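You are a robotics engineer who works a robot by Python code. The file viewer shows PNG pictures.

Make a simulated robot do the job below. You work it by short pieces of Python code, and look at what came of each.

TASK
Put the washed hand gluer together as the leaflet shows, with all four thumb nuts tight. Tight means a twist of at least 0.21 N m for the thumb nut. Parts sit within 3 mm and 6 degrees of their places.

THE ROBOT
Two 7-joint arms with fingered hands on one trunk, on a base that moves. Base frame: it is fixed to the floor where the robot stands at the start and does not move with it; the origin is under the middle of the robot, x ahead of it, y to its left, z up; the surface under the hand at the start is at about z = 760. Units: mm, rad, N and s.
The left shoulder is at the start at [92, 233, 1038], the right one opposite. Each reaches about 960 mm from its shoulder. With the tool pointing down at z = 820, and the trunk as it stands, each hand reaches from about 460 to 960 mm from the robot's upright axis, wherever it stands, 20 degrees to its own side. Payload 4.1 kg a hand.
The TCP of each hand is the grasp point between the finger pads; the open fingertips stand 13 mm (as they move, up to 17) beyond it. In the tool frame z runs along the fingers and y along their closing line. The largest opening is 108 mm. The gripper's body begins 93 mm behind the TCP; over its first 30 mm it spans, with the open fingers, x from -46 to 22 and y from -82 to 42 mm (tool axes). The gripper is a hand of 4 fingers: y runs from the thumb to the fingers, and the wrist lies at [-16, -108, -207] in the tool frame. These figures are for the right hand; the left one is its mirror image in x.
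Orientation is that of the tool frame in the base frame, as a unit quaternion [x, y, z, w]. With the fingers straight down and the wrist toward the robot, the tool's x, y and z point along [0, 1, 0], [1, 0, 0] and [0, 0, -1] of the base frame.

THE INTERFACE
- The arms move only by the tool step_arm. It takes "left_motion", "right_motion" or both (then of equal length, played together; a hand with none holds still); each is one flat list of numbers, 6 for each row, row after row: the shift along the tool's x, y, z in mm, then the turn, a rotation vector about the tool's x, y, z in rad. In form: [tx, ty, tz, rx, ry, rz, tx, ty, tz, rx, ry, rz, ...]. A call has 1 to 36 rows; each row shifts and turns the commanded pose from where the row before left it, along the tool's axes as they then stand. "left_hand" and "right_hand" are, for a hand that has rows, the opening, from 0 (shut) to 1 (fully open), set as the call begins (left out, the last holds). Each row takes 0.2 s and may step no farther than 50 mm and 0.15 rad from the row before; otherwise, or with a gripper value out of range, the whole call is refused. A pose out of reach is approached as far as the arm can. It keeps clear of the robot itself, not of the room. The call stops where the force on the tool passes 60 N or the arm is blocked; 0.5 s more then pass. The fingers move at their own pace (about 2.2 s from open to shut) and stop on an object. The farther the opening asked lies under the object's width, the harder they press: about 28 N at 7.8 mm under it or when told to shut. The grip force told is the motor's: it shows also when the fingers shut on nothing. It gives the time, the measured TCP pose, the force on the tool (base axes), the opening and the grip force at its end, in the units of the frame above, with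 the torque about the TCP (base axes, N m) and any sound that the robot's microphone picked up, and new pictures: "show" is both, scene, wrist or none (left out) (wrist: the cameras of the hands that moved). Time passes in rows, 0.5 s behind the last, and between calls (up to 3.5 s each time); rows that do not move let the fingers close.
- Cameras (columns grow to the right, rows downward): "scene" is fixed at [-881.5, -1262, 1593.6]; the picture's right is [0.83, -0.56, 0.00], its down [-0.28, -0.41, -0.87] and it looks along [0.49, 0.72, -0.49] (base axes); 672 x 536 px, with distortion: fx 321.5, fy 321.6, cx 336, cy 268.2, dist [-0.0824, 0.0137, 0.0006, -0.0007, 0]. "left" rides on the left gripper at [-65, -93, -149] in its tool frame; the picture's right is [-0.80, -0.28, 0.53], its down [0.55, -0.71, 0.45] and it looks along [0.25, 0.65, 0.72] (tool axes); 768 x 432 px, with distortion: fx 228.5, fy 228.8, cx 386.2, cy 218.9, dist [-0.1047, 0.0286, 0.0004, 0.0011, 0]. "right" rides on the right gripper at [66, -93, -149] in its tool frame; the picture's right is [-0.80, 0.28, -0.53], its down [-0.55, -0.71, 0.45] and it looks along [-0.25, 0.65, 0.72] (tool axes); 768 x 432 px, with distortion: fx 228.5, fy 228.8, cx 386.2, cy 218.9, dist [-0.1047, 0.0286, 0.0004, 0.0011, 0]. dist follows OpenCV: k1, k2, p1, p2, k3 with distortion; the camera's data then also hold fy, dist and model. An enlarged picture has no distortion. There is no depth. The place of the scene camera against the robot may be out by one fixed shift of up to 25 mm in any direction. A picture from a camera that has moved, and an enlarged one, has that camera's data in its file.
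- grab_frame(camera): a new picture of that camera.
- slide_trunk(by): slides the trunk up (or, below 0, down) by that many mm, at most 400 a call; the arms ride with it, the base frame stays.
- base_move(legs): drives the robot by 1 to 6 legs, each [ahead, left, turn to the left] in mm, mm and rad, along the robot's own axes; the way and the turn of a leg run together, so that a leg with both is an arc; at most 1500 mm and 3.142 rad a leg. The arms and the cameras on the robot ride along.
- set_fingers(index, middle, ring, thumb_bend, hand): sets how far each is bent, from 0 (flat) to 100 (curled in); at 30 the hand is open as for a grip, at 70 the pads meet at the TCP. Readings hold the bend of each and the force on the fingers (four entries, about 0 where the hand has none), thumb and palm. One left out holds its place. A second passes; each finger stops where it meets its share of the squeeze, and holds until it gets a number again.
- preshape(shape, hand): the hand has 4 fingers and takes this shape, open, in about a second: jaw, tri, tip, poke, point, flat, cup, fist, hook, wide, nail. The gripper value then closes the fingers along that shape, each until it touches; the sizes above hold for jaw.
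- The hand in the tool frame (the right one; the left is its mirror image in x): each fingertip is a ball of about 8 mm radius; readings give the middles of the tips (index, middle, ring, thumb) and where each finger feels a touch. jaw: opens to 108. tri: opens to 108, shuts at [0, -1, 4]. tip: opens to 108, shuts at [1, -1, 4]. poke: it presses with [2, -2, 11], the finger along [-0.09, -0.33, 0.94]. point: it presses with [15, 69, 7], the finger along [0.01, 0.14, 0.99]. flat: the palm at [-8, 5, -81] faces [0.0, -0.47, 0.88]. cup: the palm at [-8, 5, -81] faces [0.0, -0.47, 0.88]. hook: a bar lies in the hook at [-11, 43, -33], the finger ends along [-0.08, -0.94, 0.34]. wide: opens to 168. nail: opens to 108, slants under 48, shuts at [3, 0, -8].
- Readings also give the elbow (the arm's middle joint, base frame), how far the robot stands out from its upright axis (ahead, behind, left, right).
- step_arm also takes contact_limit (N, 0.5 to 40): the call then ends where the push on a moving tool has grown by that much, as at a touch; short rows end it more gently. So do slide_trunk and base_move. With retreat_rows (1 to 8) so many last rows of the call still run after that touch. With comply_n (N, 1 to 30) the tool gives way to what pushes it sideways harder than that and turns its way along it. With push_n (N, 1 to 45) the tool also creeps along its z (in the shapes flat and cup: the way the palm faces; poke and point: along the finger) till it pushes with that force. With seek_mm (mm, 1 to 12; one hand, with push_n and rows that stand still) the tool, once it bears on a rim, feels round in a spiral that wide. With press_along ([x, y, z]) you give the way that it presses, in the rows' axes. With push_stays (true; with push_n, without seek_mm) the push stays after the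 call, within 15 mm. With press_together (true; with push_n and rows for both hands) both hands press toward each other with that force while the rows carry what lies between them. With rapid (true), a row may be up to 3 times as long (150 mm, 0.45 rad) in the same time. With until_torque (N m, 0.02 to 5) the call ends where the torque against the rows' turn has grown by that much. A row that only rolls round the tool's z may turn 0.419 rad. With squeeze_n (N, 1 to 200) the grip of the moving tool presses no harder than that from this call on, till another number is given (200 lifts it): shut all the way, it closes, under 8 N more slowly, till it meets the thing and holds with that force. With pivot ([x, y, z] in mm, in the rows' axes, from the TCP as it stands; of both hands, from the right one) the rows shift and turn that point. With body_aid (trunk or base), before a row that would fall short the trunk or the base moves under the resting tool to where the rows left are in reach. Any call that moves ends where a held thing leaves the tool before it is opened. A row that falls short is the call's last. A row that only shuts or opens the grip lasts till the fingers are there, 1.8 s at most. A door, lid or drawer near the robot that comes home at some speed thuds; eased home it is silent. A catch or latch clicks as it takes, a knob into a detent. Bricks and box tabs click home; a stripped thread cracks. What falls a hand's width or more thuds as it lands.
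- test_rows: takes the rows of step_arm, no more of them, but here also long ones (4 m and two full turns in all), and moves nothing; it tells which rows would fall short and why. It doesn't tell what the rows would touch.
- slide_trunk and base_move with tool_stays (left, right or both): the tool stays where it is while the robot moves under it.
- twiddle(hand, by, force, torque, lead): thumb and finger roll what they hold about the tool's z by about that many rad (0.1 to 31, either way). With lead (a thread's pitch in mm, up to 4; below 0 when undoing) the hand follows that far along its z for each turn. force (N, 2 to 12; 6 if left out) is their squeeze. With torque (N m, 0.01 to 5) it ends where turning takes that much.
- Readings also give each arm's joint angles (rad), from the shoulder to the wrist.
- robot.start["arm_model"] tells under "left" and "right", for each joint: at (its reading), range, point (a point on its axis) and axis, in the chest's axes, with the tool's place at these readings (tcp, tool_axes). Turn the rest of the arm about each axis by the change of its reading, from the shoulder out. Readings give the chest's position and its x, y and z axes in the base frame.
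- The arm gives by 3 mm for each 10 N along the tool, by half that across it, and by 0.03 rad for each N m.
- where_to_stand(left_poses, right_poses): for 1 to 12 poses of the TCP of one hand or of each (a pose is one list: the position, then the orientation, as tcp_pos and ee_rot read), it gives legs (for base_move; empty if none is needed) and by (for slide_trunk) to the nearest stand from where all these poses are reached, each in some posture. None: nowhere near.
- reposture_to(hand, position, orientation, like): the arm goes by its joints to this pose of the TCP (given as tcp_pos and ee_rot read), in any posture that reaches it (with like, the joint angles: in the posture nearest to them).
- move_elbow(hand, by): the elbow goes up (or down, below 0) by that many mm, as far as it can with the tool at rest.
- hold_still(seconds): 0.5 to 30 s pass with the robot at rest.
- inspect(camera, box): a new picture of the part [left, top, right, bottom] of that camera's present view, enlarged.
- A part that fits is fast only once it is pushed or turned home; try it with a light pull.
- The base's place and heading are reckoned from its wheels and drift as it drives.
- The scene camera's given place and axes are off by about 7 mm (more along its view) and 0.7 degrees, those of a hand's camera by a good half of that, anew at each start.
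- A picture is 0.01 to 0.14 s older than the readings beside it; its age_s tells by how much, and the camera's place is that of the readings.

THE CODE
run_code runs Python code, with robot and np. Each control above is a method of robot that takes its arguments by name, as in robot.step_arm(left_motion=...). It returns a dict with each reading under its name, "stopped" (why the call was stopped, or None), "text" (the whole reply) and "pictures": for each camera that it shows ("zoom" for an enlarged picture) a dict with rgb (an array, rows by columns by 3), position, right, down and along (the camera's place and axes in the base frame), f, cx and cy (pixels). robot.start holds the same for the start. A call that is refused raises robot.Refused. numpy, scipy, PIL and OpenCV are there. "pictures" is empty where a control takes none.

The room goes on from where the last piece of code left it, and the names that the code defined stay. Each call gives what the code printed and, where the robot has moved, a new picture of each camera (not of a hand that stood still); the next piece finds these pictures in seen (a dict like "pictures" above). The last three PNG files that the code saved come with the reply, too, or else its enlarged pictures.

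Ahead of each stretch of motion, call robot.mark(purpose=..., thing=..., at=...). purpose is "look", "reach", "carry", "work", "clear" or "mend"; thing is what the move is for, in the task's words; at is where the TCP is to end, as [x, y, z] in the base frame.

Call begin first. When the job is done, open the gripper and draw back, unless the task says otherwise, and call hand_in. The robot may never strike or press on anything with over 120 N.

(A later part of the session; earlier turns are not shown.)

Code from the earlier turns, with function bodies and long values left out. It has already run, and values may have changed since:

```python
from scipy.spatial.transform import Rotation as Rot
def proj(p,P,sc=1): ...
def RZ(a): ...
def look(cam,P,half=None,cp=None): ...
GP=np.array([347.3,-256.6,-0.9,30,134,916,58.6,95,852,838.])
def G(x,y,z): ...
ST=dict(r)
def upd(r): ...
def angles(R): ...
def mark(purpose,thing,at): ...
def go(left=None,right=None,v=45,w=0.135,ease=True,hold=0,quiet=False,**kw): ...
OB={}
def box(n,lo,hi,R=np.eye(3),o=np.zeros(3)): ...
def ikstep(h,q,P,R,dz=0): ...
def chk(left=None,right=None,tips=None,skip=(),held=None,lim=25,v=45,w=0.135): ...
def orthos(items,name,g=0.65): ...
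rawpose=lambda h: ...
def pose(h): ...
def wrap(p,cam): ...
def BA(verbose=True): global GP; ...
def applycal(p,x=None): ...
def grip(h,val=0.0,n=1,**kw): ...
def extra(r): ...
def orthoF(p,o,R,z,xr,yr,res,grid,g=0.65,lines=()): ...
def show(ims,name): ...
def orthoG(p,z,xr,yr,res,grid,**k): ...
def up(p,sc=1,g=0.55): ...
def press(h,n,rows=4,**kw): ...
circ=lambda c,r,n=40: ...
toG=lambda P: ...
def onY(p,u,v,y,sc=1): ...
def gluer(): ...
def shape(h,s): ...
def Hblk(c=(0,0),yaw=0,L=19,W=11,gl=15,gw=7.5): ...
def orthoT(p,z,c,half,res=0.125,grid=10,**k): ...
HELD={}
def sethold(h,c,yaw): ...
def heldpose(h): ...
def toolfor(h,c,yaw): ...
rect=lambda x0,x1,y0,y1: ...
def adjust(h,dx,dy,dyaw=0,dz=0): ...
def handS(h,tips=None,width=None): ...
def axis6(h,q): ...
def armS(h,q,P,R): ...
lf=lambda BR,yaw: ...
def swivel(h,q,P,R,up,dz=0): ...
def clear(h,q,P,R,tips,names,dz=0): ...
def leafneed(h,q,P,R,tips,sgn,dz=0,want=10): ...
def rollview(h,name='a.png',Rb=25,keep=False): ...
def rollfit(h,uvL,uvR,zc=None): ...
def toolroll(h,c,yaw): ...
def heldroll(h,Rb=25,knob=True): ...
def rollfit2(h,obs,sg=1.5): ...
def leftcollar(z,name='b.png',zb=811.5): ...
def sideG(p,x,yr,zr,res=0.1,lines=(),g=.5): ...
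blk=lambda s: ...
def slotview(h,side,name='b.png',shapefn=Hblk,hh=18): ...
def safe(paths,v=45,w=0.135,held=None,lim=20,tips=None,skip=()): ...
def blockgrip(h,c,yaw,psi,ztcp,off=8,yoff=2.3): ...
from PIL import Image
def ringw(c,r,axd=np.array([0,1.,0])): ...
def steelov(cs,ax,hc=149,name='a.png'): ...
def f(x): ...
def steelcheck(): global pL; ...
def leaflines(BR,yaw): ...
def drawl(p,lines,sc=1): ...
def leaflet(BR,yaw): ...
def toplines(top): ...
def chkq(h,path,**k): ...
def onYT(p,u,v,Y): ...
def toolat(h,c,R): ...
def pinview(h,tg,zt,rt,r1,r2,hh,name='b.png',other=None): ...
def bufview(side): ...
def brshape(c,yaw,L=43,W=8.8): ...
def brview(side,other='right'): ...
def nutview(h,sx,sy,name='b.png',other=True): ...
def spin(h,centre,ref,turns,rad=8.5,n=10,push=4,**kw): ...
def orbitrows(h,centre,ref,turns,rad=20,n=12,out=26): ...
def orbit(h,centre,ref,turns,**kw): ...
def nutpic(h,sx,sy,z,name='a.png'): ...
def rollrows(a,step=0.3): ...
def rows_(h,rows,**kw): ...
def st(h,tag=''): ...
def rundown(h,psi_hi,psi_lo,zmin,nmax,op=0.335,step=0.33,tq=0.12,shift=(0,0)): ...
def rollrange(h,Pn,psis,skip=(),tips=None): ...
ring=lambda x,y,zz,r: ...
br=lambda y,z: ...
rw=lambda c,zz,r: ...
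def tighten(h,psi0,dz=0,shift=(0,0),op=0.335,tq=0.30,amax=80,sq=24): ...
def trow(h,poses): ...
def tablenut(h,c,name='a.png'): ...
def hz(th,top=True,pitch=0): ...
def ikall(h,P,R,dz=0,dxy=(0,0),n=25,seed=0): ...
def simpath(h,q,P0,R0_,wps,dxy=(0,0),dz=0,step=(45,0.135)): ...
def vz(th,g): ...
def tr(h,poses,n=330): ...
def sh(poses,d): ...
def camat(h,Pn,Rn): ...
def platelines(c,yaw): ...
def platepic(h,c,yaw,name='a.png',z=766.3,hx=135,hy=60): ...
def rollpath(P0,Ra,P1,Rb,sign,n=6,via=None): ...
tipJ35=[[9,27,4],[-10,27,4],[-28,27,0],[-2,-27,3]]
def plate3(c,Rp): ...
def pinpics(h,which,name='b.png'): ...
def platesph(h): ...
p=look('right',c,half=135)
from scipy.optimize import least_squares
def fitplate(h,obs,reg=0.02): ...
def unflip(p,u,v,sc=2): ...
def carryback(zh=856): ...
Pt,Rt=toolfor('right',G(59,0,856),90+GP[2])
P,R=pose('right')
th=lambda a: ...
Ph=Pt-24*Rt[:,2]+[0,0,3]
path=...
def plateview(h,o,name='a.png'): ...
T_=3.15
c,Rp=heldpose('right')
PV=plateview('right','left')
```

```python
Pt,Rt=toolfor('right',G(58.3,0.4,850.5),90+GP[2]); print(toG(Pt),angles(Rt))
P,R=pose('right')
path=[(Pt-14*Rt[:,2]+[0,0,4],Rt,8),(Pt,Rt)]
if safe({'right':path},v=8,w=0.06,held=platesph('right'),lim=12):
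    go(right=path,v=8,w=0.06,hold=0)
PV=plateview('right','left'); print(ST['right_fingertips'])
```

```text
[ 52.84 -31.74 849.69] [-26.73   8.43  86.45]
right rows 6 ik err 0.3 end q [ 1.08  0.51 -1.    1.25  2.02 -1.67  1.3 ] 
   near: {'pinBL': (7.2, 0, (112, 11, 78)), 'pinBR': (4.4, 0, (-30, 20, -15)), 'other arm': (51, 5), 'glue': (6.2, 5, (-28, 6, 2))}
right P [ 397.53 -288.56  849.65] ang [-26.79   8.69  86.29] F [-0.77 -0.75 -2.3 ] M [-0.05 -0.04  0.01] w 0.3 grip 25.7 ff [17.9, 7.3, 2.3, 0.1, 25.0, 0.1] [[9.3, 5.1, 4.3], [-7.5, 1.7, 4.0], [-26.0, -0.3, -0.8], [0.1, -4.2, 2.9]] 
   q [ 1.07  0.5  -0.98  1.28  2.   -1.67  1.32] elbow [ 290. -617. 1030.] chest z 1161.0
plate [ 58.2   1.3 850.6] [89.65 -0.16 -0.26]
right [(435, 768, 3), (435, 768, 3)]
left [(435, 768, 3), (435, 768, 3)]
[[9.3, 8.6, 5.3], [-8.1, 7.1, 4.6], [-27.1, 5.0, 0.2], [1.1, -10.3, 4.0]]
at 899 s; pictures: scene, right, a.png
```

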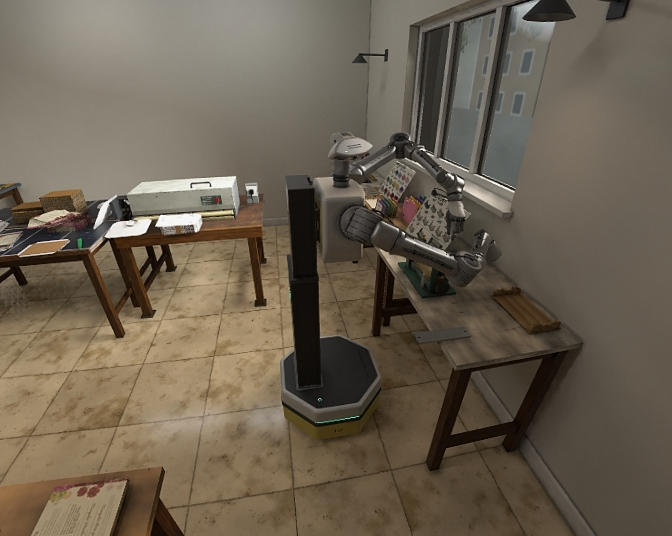

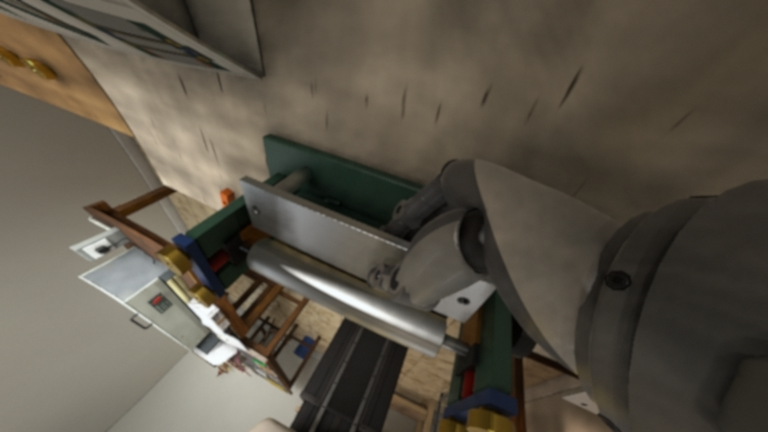

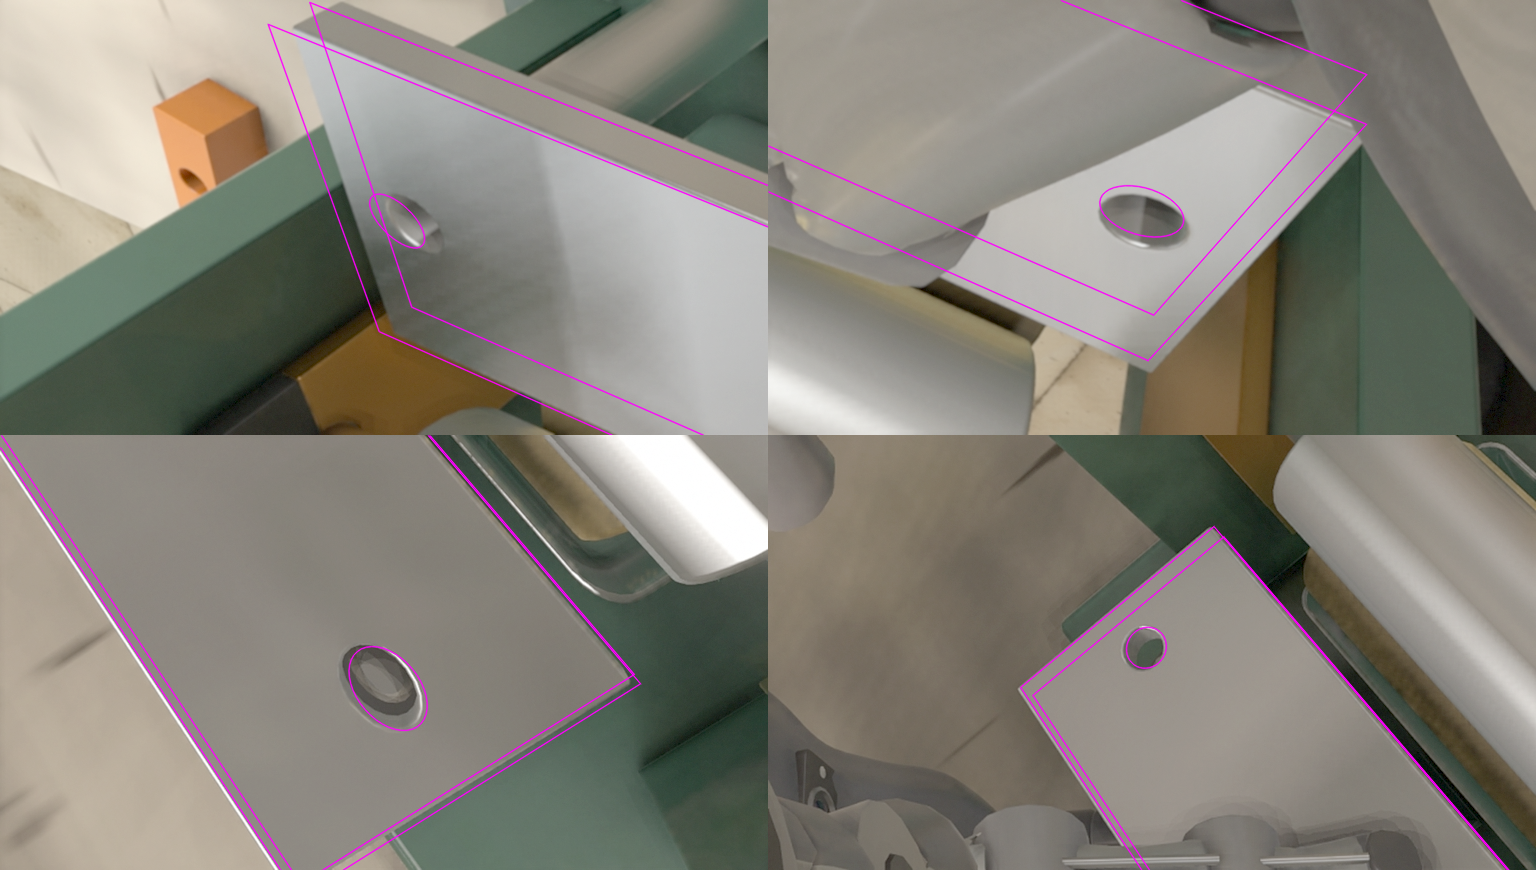

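```python
def holepics(h,o,sx,name='a.png',ref=True):
    c,Rp=heldpose(h); ims=[]
    for sy in(1,-1):
        x,y=59*sx,96.2*sy; e=[c+Rp@[s,0,3.15] for s in(96.2,-96.2)]; e=min(e,key=lambda v:np.linalg.norm(v-G(x,y,v[2])))
        p=look(o,e,half=30); print('hole model',toG(e).round(1))
        ims.append(orthoG(p,e[2],(round(x-12),round(x+12)),(round(y-12),round(y+12)),0.06,4,g=.9,lines=[circ((x,y),4.5)]))
        ims.append(orthoG(p,839.9 if sx>0 else 851.8,(round(x-12),round(x+12)),(round(y-12),round(y+12)),0.06,4,g=.9,lines=[circ((x,y),2.25)]))
    show(ims,name)
holepics('right','left',1); pinpics('left',[(-1,1),(-1,-1)])
```

```text
hole model [ 58.4  97.5 854. ]
hole model [ 58.1 -94.9 853.5]
at 899 s; pictures: a.png, b.png
```

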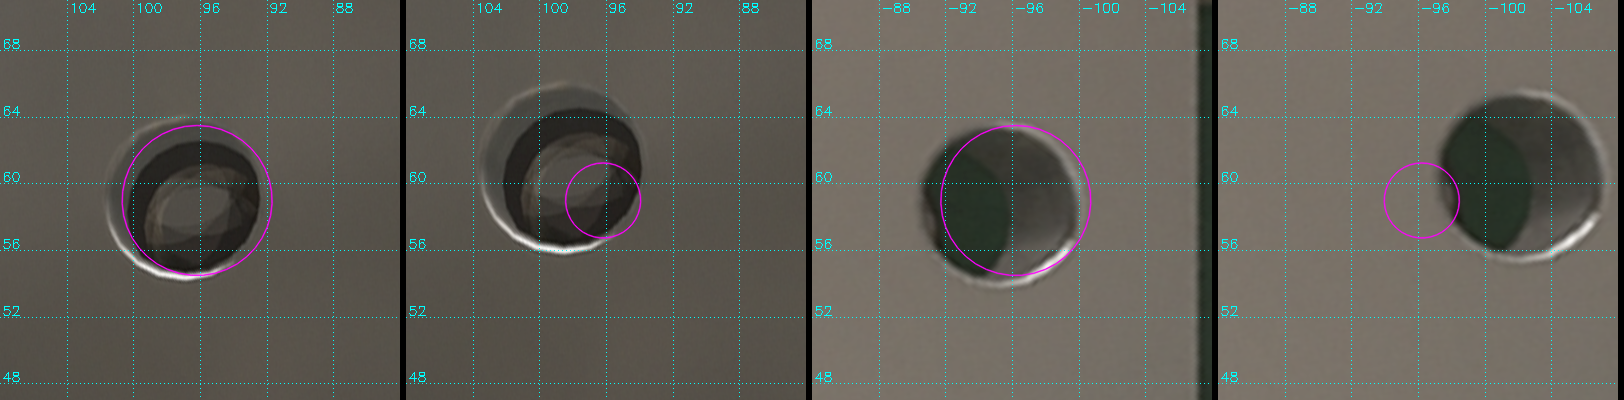

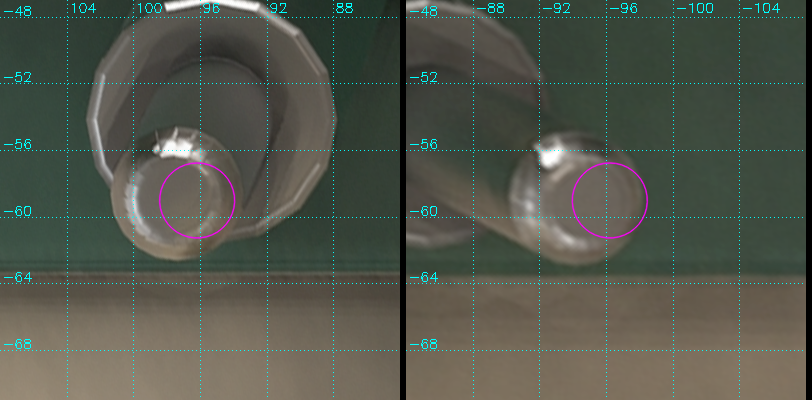

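```python
P,R=pose('right')
r=go(right=[(P+[0.2,0.5,-3],R,0),(P+[0.2,0.5,-16],R)],v=2.2,contact_limit=4)
PV=plateview('right','left'); print(ST['right_fingertips'])
```

```text
STOPPED stopped in row 9 (right hand): the force on the tool changed by as much as was asked; the commanded pose now lies on the row's line, as far along as the tool got
  >> stopped in row 9 (right hand): the force on the tool changed by as much as was asked; the commanded pose now lies on the row's line, as far along as the tool got
right P [ 398.92 -288.5   835.45] ang [-26.71   8.67  86.33] F [ 0.34 -0.29 -0.3 ] M [-0.07  0.03  0.03] w 0.2 grip 26.0 ff [16.0, 6.7, 2.1, 0.0, 24.8, 0.0] [[9.7, 3.3, 4.2], [-7.4, 2.3, 4.3], [-26.2, -1.0, -2.0], [0.2, -5.6, 3.1]] 
   q [ 1.06  0.48 -0.99  1.24  1.99 -1.67  1.29] elbow [ 288. -609. 1019.] chest z 1161.0
plate [ 59.6   1.4 836.4] [89.74 -0.16 -0.22]
right [(435, 768, 3), (435, 768, 3)]
left [(435, 768, 3), (435, 768, 3)]
[[8.3, 8.9, 4.3], [-9.0, 7.2, 4.9], [-27.1, 5.0, 0.2], [1.1, -10.3, 4.0]]
at 901 s; pictures: scene, right, a.png
```

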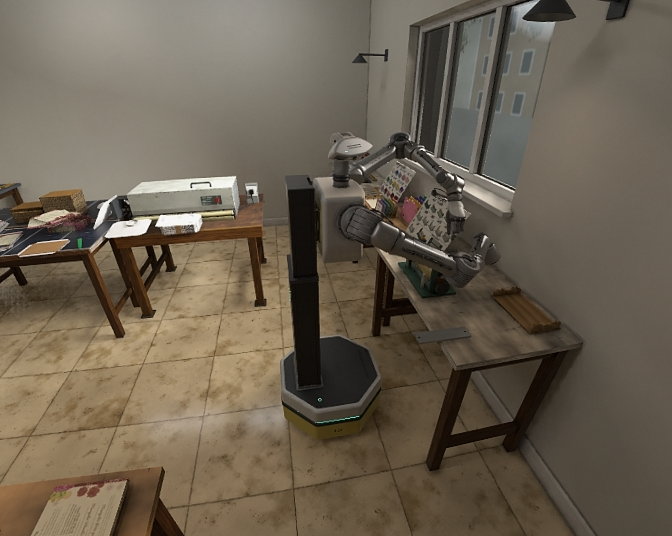

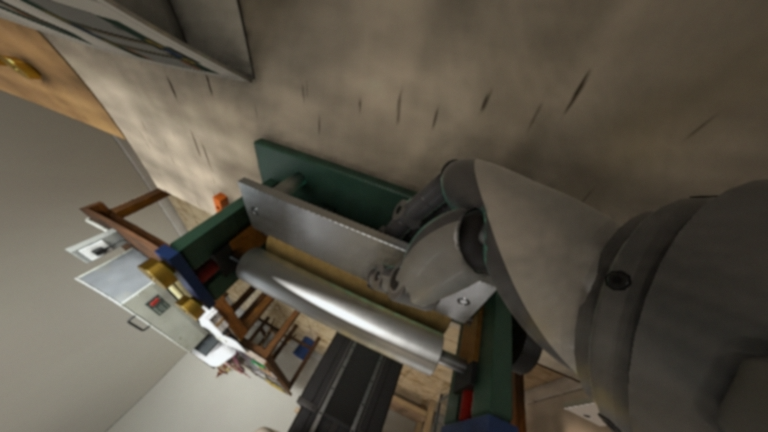

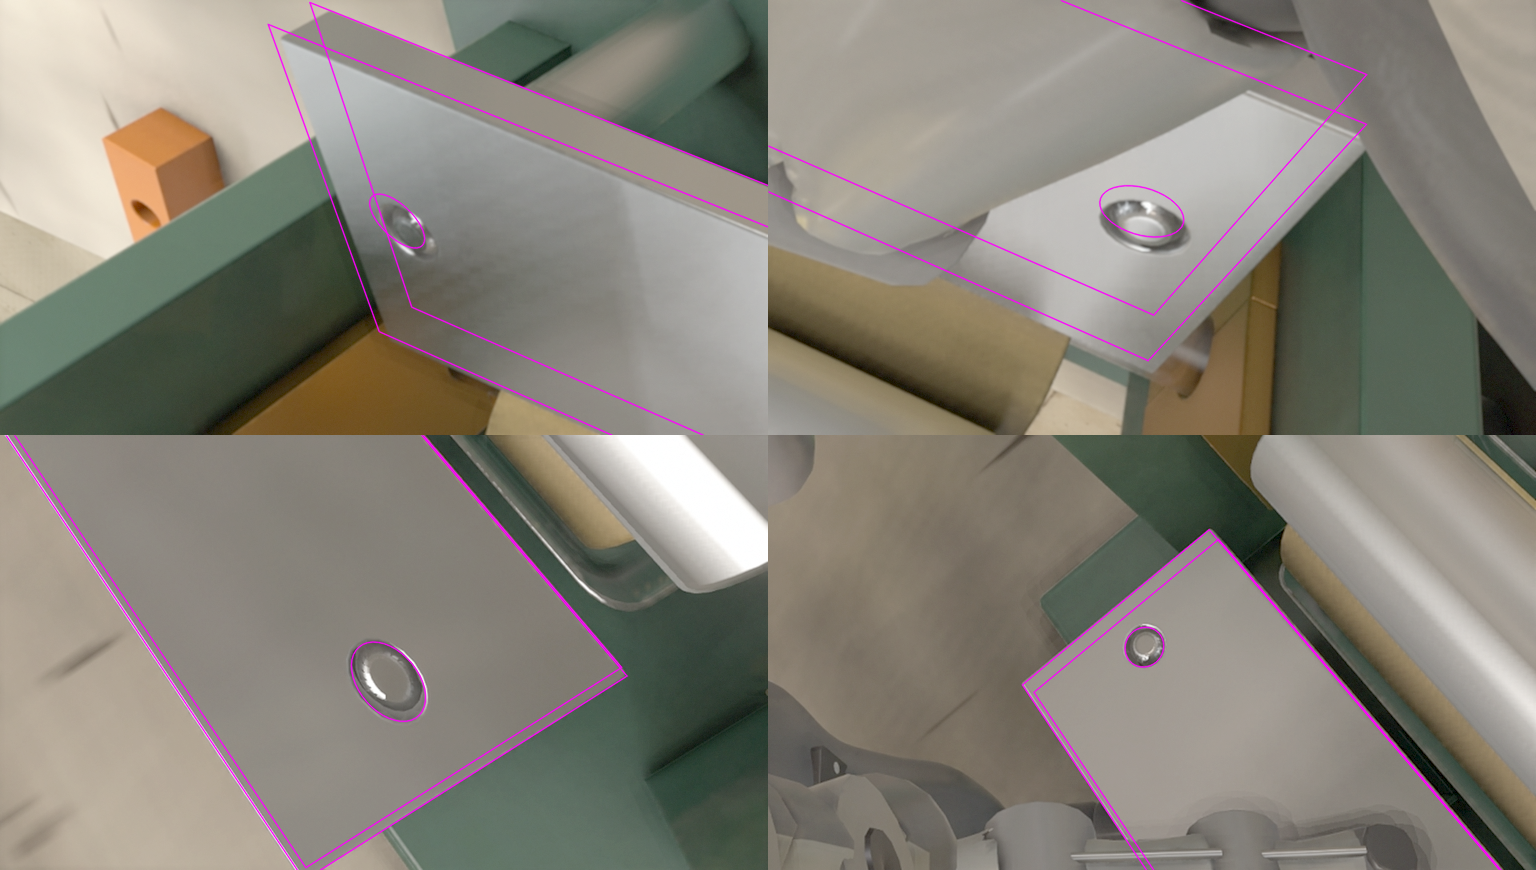

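```python
P,R=pose('right'); HELD.pop('right',None)
box('plateB',(31.25,-108,833),(86.75,108,839.3),RZ(GP[2]),G(0,0,0))
zf=R[:,2].copy(); zf[2]=0; zf/=np.linalg.norm(zf)
tipJ17=[[9,17,4],[-10,17,4],[-28,17,0],[-1,-18,3]]
Rg=hz(74.1); Pg=np.array([198.6,-656.2,762.6]); Ppre=Pg-66*Rg[:,2]
p1=[(P-68*zf,R)]
p2=[(P-68*zf+[12,-70,0],hz(143),30),([465,-480,850],hz(130),60),([380,-670,865],hz(100),80),([200,-755,850],hz(78),45),(Ppre-12*Rg[:,2]+[0,0,12],Rg,14),(Ppre,Rg)]
print(tr('right',[(a[0],a[1]) for a in p1+p2]+[(Pg,Rg)]))
safe({'right':p1},v=8,tips=tipJ17,lim=12)
safe({'right':[(p1[0][0],R,10)]+p2},v=25,tips=tipJ35,lim=22)
fr=[(Pg+[0,0,60],Rg)]+sh([(Pg+[0,0,60],Rg),([220,-500,880],hz(30)),(G(-90,45,875),hz(-15)),(G(-54,39,836),hz(-15)),(G(-125,58,836),hz(-15))],np.array([0,0,-230.]))
print('front, trunk +230:',tr('right',[(a[0],a[1]) for a in p1+p2]+[(Pg,Rg)]+fr))
```

```text
every row is in reach 
right rows 11 ik err 0.4 end q [ 1.19  0.36 -1.04  0.76  2.   -1.8   1.  ] 
   near: {'gbase': (11.4, 0, (-32, 40, -37)), 'pinBR': (11.8, 0, (-31, 37, -30)), 'trough': (11.4, 0, (-28, 17, 2)), 'glue': (11.3, 0, (-28, 17, 2)), 'plateB': (4.5, 6, (-1, -18, 4)), 'other arm': (57, 0)}
right rows 31 ik err 0.4 end q [-0.36  1.55 -0.4   1.77  2.65 -0.86  1.11] 
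   near: {'table': (17.7, 0, (-32, 46, -40)), 'gbase': (6.1, 0, (-32, 46, -40)), 'pinBR': (13.1, 0, (-30, 41, -25)), 'trough': (13.1, 0, (-28, 27, 2)), 'glue': (17.9, 0, (-28, 27, 2)), 'plateB': (13.2, 0, (-2, -27, 4))}
front, trunk +230: every row is in reach
at 901 s; pictures: scene
```

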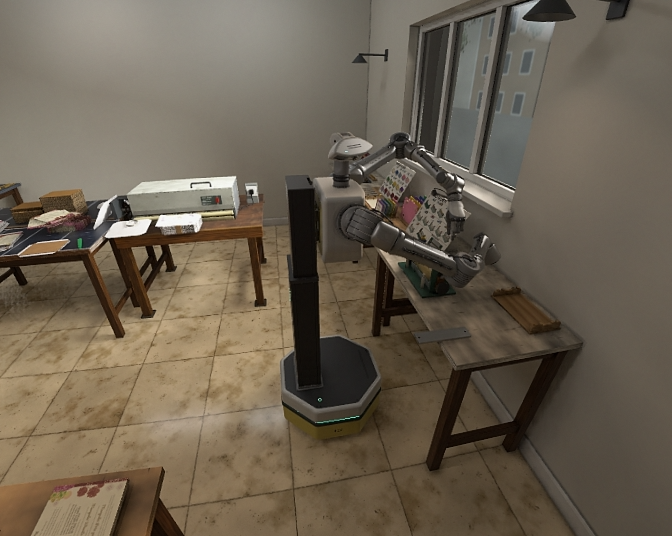

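```python
mark('clear','table plate',p1[0][0])
r=rows_('right',[[0.]*6]*2,right_hand=0.22); st('right')
go(right=p1,v=17)
c=G(59,0,836.15); p=look('right',c,half=135); Image.fromarray(drawl(p,plate3(c,RZ(90+GP[2])),2)[::-1,::-1]).save('a.png')
mark('reach','table plate',Pg)
if safe({'right':p2},v=42,tips=tipJ35,lim=16):
    go(right=p2,v=42,right_hand=0.30,hold=1)
    L=plate3(np.array([238,-661.7,763.15]),RZ(-0.9))+[[[219.5,-600,760],[219.5,-815,760],[400,-815,760]]]
    p=look('right',[235,-670,760],half=135); Image.fromarray(drawl(p,L,2)[::-1,::-1]).save('b.png')
```

```text
t 902.6 G [ 53.4 -30.5 835.8] ang [-26.8   8.8  86.3] F [-0.3, 0.4, 0.8] M [0.02, -0.01, -0.01] w 25.6 g 0.0  
right P [ 461.07 -319.21  836.42] ang [-26.35   8.35  86.35] F [-0.22 -0.52 -0.1 ] M [-0.01  0.03  0.  ] w 25.7 grip 0.1 ff [0.0, 0.0, 0.0, 0.0, 0.0, 0.0]  
   q [ 1.17  0.35 -0.97  0.78  1.94 -1.83  1.03] elbow [ 305. -548. 1045.] chest z 1161.0
right rows 18 ik err 0.3 end q [-0.34  1.56 -0.43  1.77  2.67 -0.86  1.09] 
   near: {}
right P [ 178.98 -720.77  761.41] ang [-106.04    0.24   90.15] F [ 0.22 -0.02  0.1 ] M [ 0.    0.   -0.03] w 33.4 grip 0.1 ff [0.1, 0.0, 0.1, 0.1, 0.0, 0.0]  
   q [-0.41  1.53 -0.34  1.8   2.62 -0.85  1.14] elbow [-109. -898. 1136.] chest z 1160.9
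at 909 s; pictures: scene, right, a.png, b.png
```

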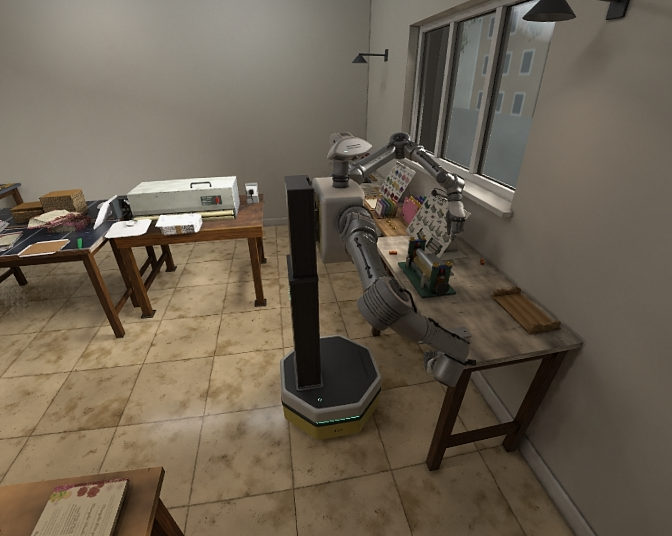

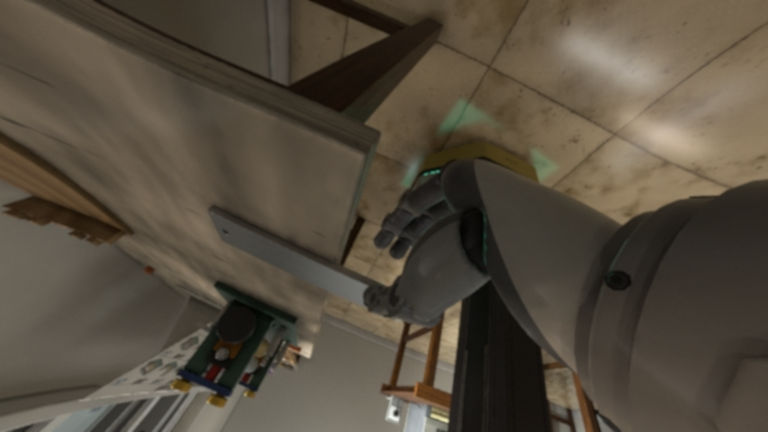

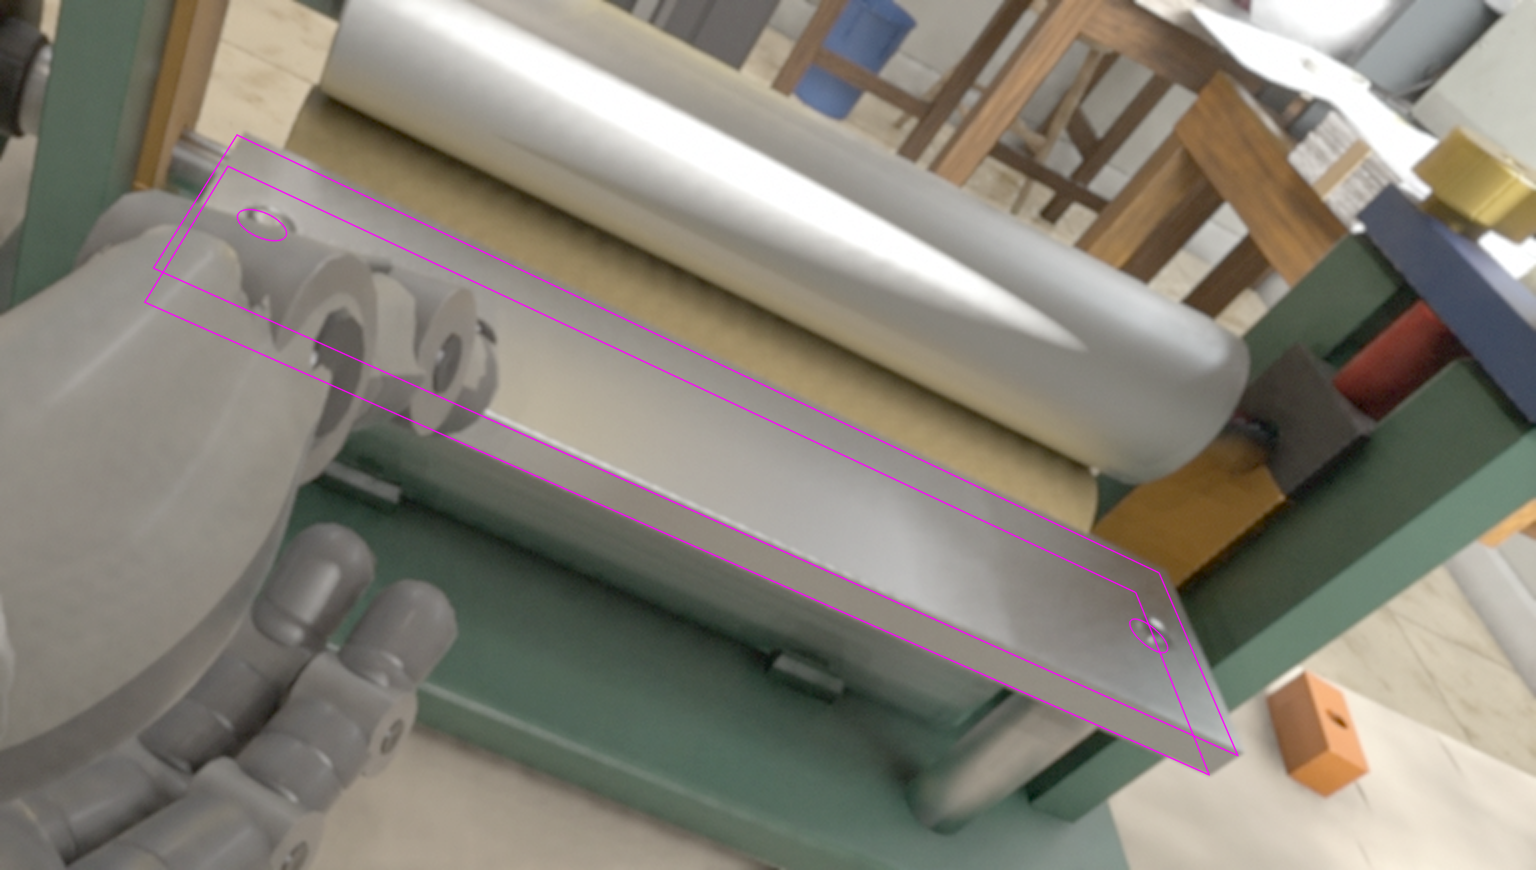

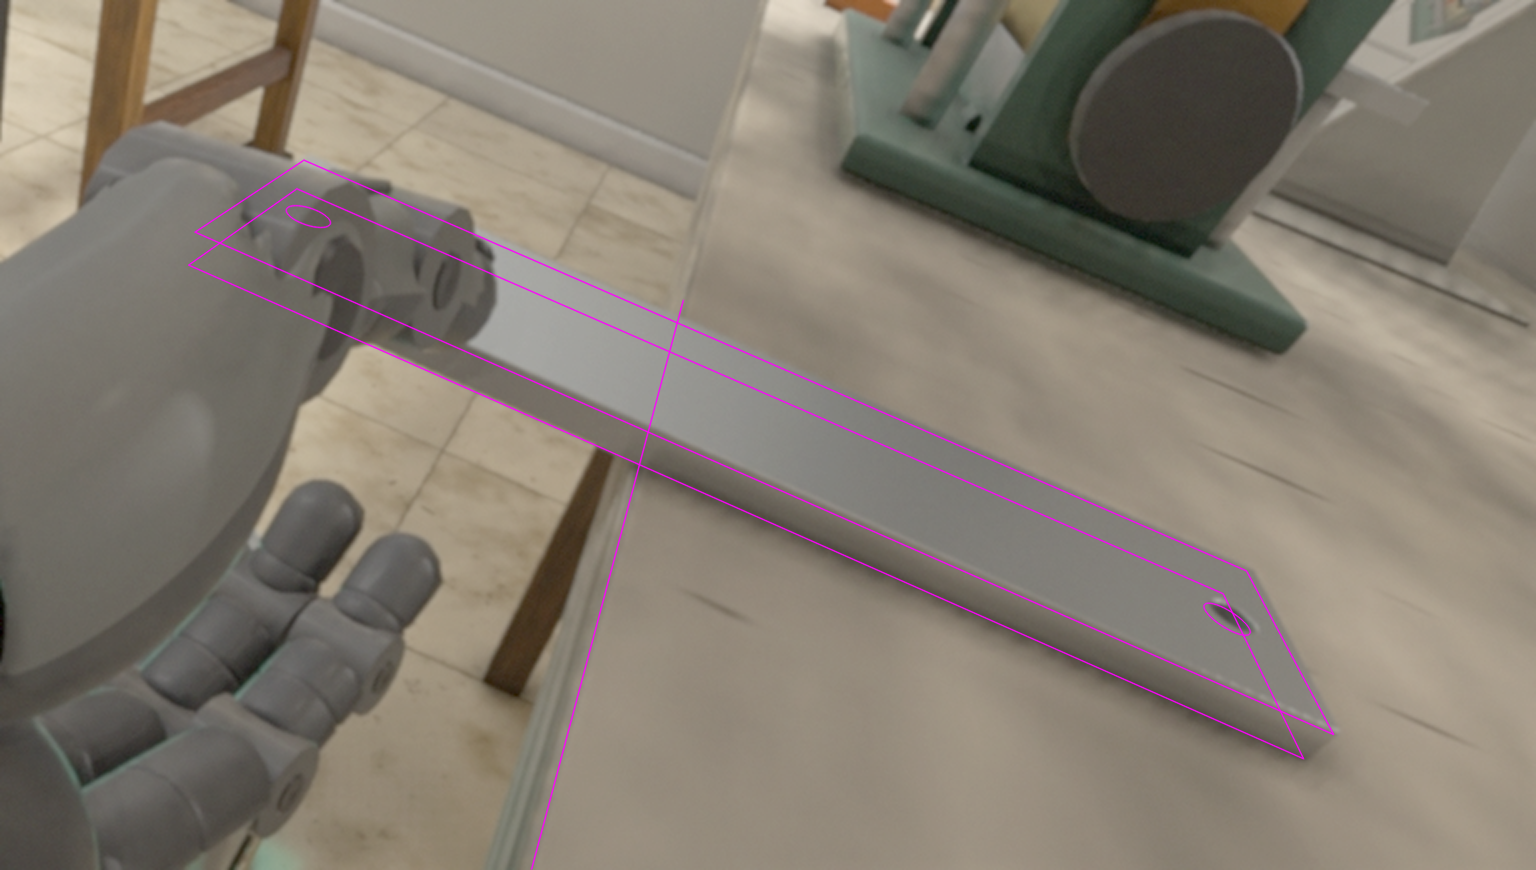

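```python
Pg=np.array([198.8,-656.0,762.7])
go(right=[(Pg-16*Rg[:,2]+[-1,0,0],Rg)],v=24,quiet=True)
r=go(right=[(Pg,Rg)],v=5,contact_limit=3)
if not r['stopped']:
    grip('right',0.0,n=6,squeeze_n=26)
    p=look('right',[230,-665,760],half=130); Image.fromarray(drawl(p,L,2)[::-1,::-1]).save('a.png')
```

```text
right P [ 199.64 -655.76  762.15] ang [-106.04   -0.33   89.7 ] F [ 0.29  0.34 -0.4 ] M [-0.02 -0.01 -0.01] w 33.4 grip 0.1 ff [0.1, 0.0, 0.1, 0.0, 0.1, 0.0]  
   q [-0.34  1.52 -0.38  1.99  2.46 -0.69  1.36] elbow [-105. -896. 1125.] chest z 1155.4
right P [ 198.86 -656.38  762.09] ang [-105.96   -0.11   89.63] F [-0.41  0.48 -0.9 ] M [-0.04 -0.06  0.01] w 0.5 grip 25.9 ff [13.2, 8.7, 4.5, 0.1, 24.9, 0.0] [[5.0, 1.6, 4.0], [-9.4, 1.5, 4.4], [-26.5, 2.5, 0.4], [0.6, -6.2, 3.0]] 
   q [-0.34  1.52 -0.38  1.99  2.45 -0.69  1.36] elbow [-105. -896. 1125.] chest z 1155.4
   tips [[4.7, 6.6, 4.1], [-8.8, 7.6, 5.7], [-26.8, 6.7, 0.7], [0.5, -11.1, 2.9]]
at 915 s; pictures: scene, right, a.png
```

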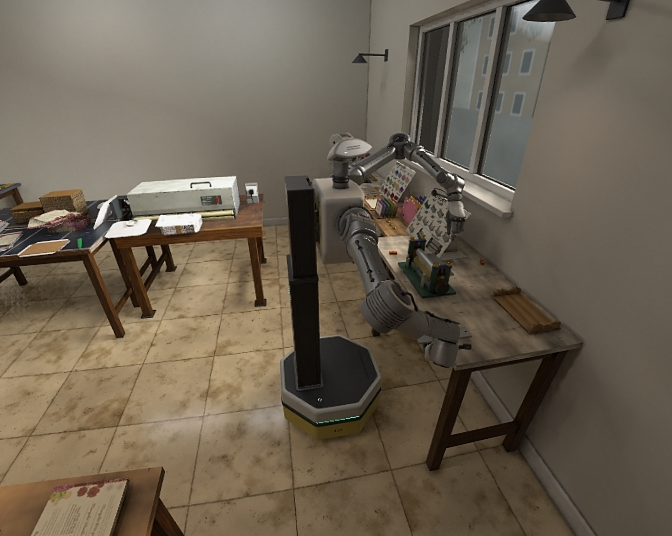

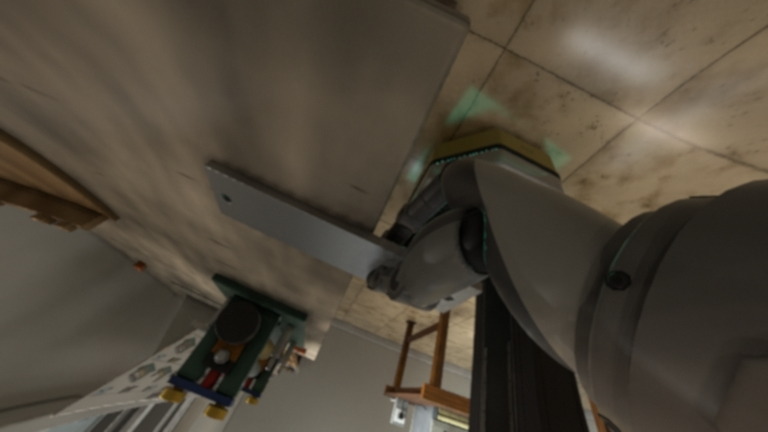

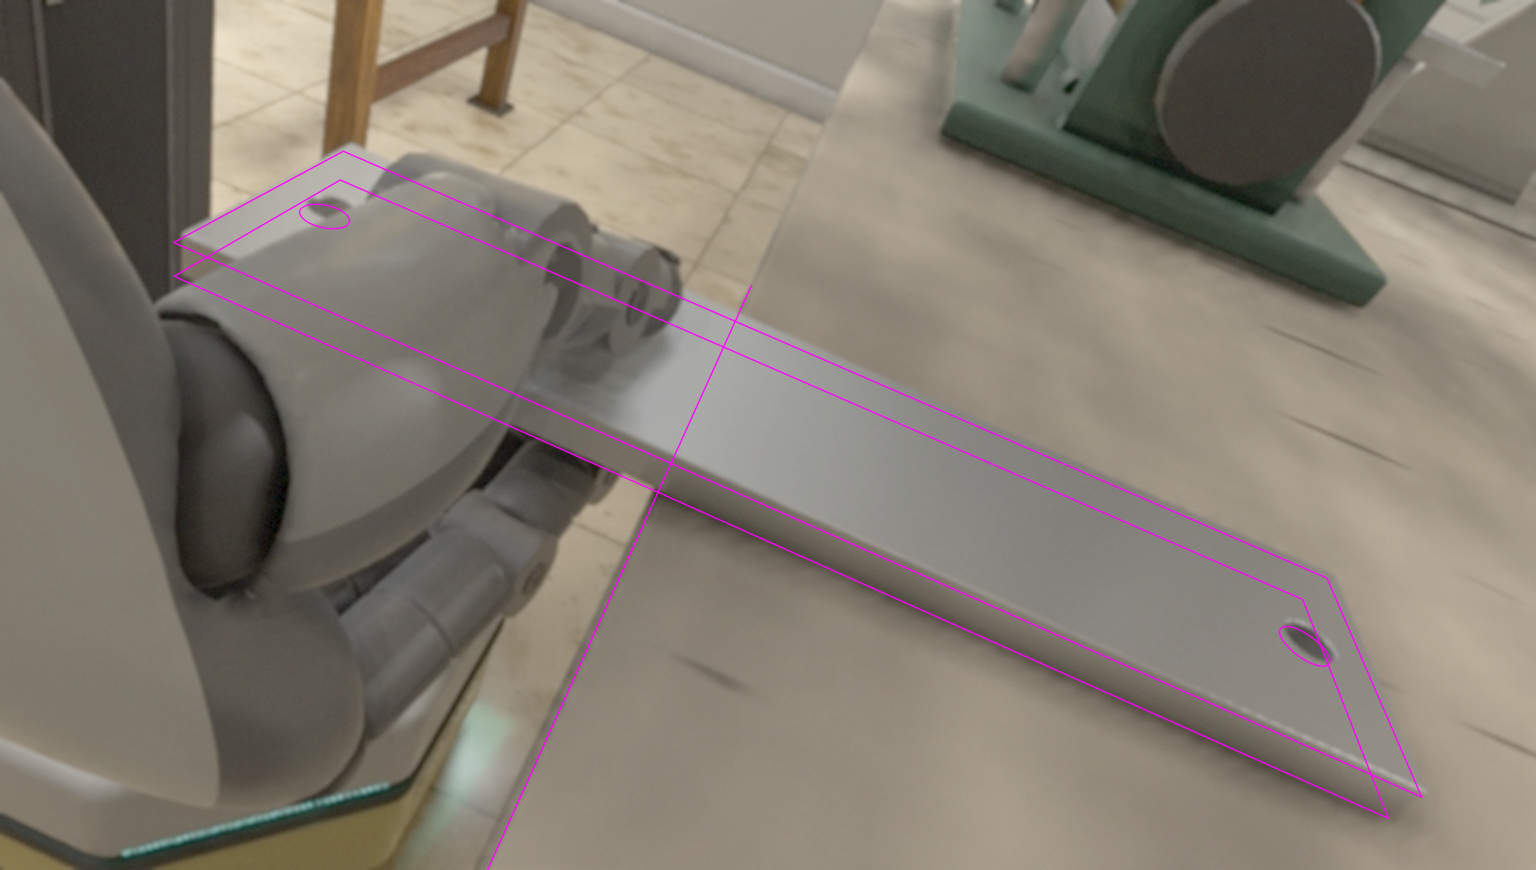

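```python
P,R=pose('right')
mark('mend','table plate',[197.5,-657,762.6])
go(right=[(P+[-9,0,0.4],R)],v=5,quiet=True); print(ST['right_fingertips'])
r=rows_('right',[[0.]*6]*2,right_hand=0.16); st('right'); print(ST['right_fingertips'])
r=go(right=[([197.5,-657.0,762.6],hz(74.1))],v=4,contact_limit=2.5); print(ST['right_fingertips'])
grip('right',0.0,n=4,squeeze_n=26)
L=plate3(np.array([229.5,-661.5,763.15]),RZ(-0.9))+[[[219.5,-600,760],[219.5,-815,760],[400,-815,760]]]
p=look('right',[225,-665,760],half=130); Image.fromarray(drawl(p,L,2)[::-1,::-1]).save('a.png')
```

```text
[[7.9, 6.3, 4.0], [-10.2, 7.2, 5.6], [-27.7, 6.5, 0.0], [1.0, -12.2, 3.7]]
 t 917.5 G [-153.5 -398.6  761.5] ang [-105.8   -0.4   89.7] F [0.1, -0.4, -0.1] M [-0.03, 0.02, -0.01] w 16.5 g 0.1  
[[8.5, 15.0, 4.0], [-10.0, 16.5, 4.7], [-26.5, 17.8, 0.2], [0.3, -17.3, 3.7]]
right P [ 197.4  -657.55  763.1 ] ang [-105.91    0.08   89.72] F [-0.19  0.46  0.4 ] M [ 0.    0.   -0.02] w 16.3 grip 0.0 ff [0.0, 0.0, 0.0, 0.0, 0.0, 0.1]  
   q [-0.35  1.52 -0.37  1.99  2.46 -0.69  1.35] elbow [-104. -900. 1127.] chest z 1155.4
[[8.5, 15.0, 4.0], [-10.6, 15.1, 4.0], [-26.5, 17.8, 0.2], [0.3, -17.3, 3.7]]
right P [ 197.12 -657.21  763.59] ang [-105.99    0.48   89.74] F [0.  1.3 0.2] M [-0.08 -0.2   0.03] w 2.5 grip 25.7 ff [14.8, 6.7, 4.2, 0.1, 23.8, 0.0] [[3.6, 4.0, 3.4], [-10.4, 3.4, 3.7], [-26.7, 4.2, 0.1], [1.2, -3.6, 3.0]] 
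   q [-0.36  1.52 -0.37  1.99  2.46 -0.68  1.34] elbow [-105. -899. 1125.] chest z 1155.4
   tips [[2.8, 7.7, 4.3], [-10.6, 9.2, 3.7], [-28.4, 8.3, 1.4], [1.1, -10.0, 3.4]]
at 920 s; pictures: scene, right, a.png
```

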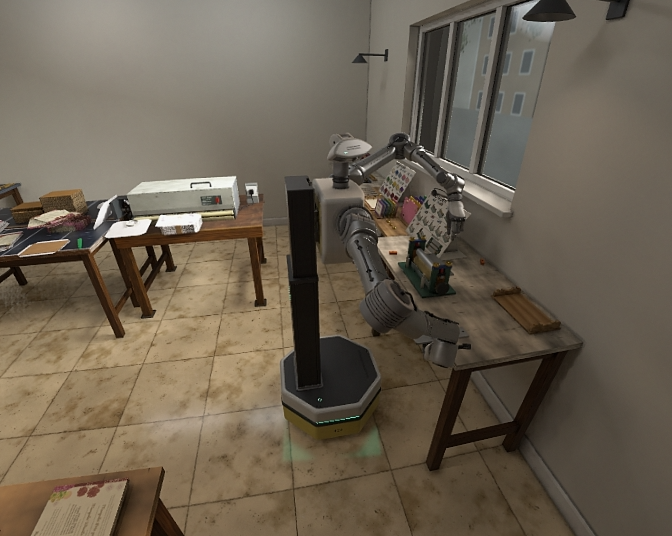

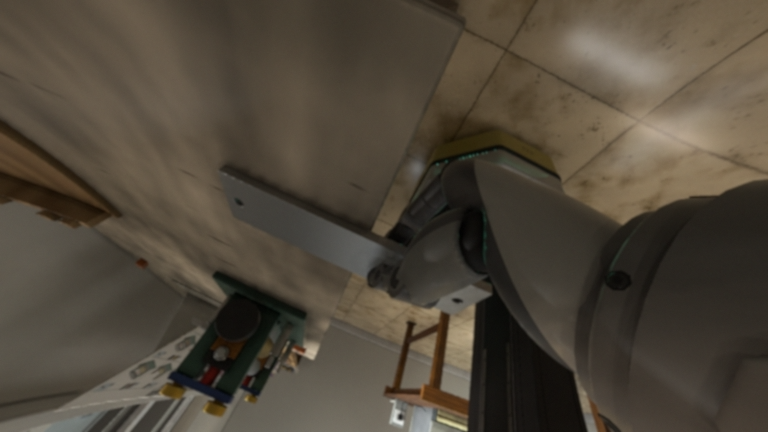

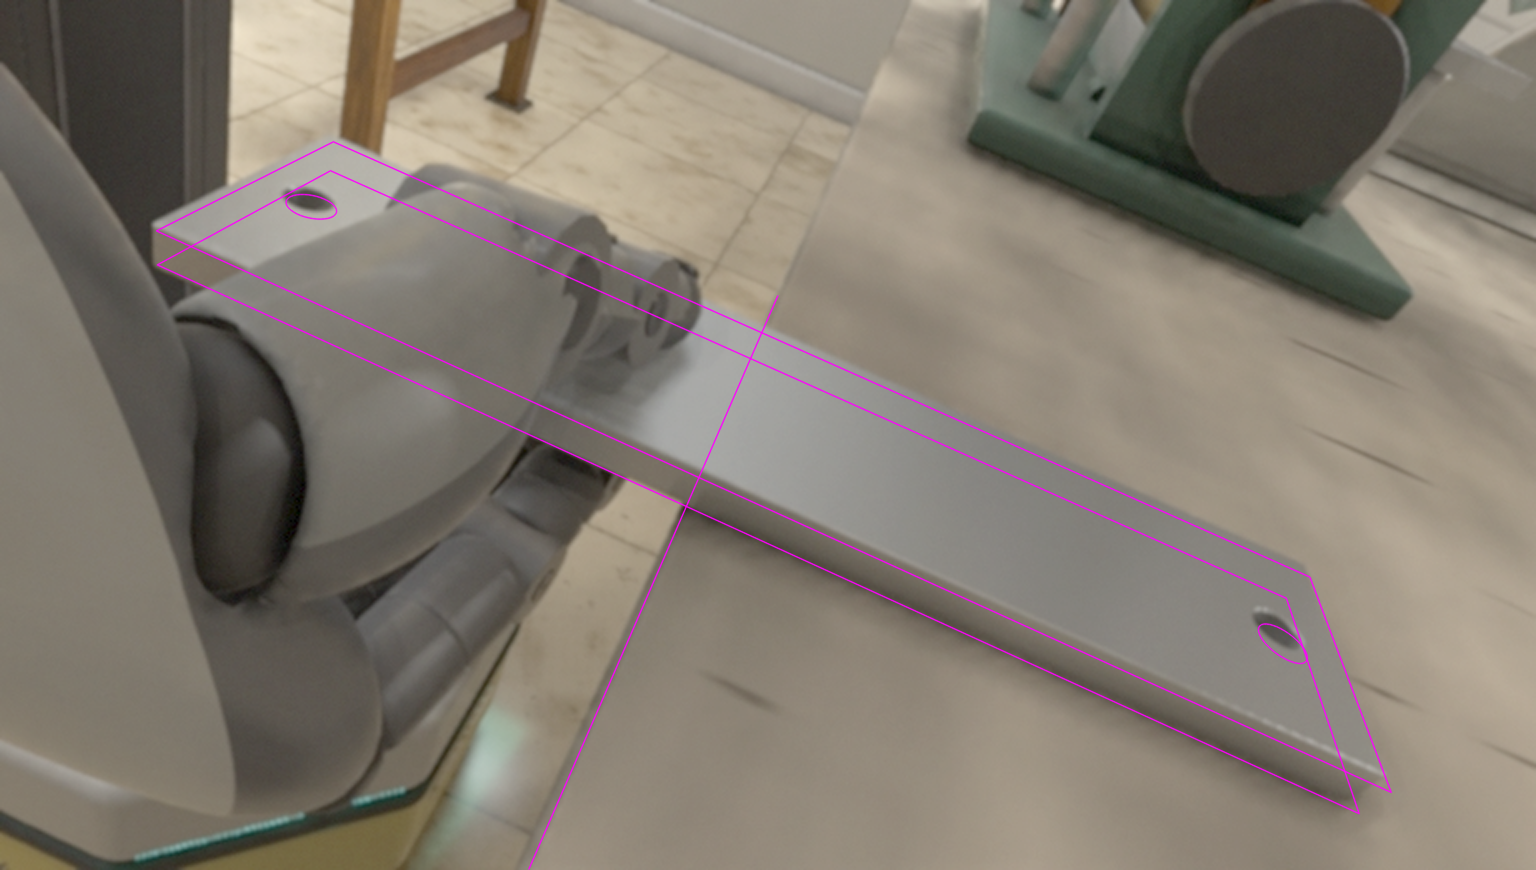

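```python
sethold('right',[228.5,-660.2,763.6],-0.7); OB.pop('t1',None)
P,R=pose('right')
mark('carry','table plate',G(-54,32,836))
go(right=[(P+[-7,0,0.3],R,2),(P+[-8,0,5],R)],v=4,hold=1); print(ST['right_fingertips'])
c,Rp_=heldpose('right'); p=look('right',c,half=135); Image.fromarray(drawl(p,plate3(c,Rp_),2)[::-1,::-1]).save('a.png')
```

```text
held at [30.99  0.22  5.77]
right P [ 189.85 -657.8   768.66] ang [-105.96    0.12   89.71] F [-0.43  0.25 -2.1 ] M [-0.06 -0.   -0.02] w 2.2 grip 25.4 ff [16.1, 6.5, 3.7, 0.0, 24.6, 0.1] [[8.5, 3.6, 3.4], [-10.8, 3.9, 3.3], [-26.9, 3.2, 0.6], [0.9, -4.2, 3.2]] 
   q [-0.39  1.54 -0.35  2.01  2.48 -0.68  1.32] elbow [-105. -898. 1132.] chest z 1155.3
[[8.3, 9.9, 3.9], [-10.6, 9.2, 3.7], [-28.2, 8.8, 0.4], [1.1, -8.6, 3.0]]
at 922 s; pictures: scene, right, a.png
```

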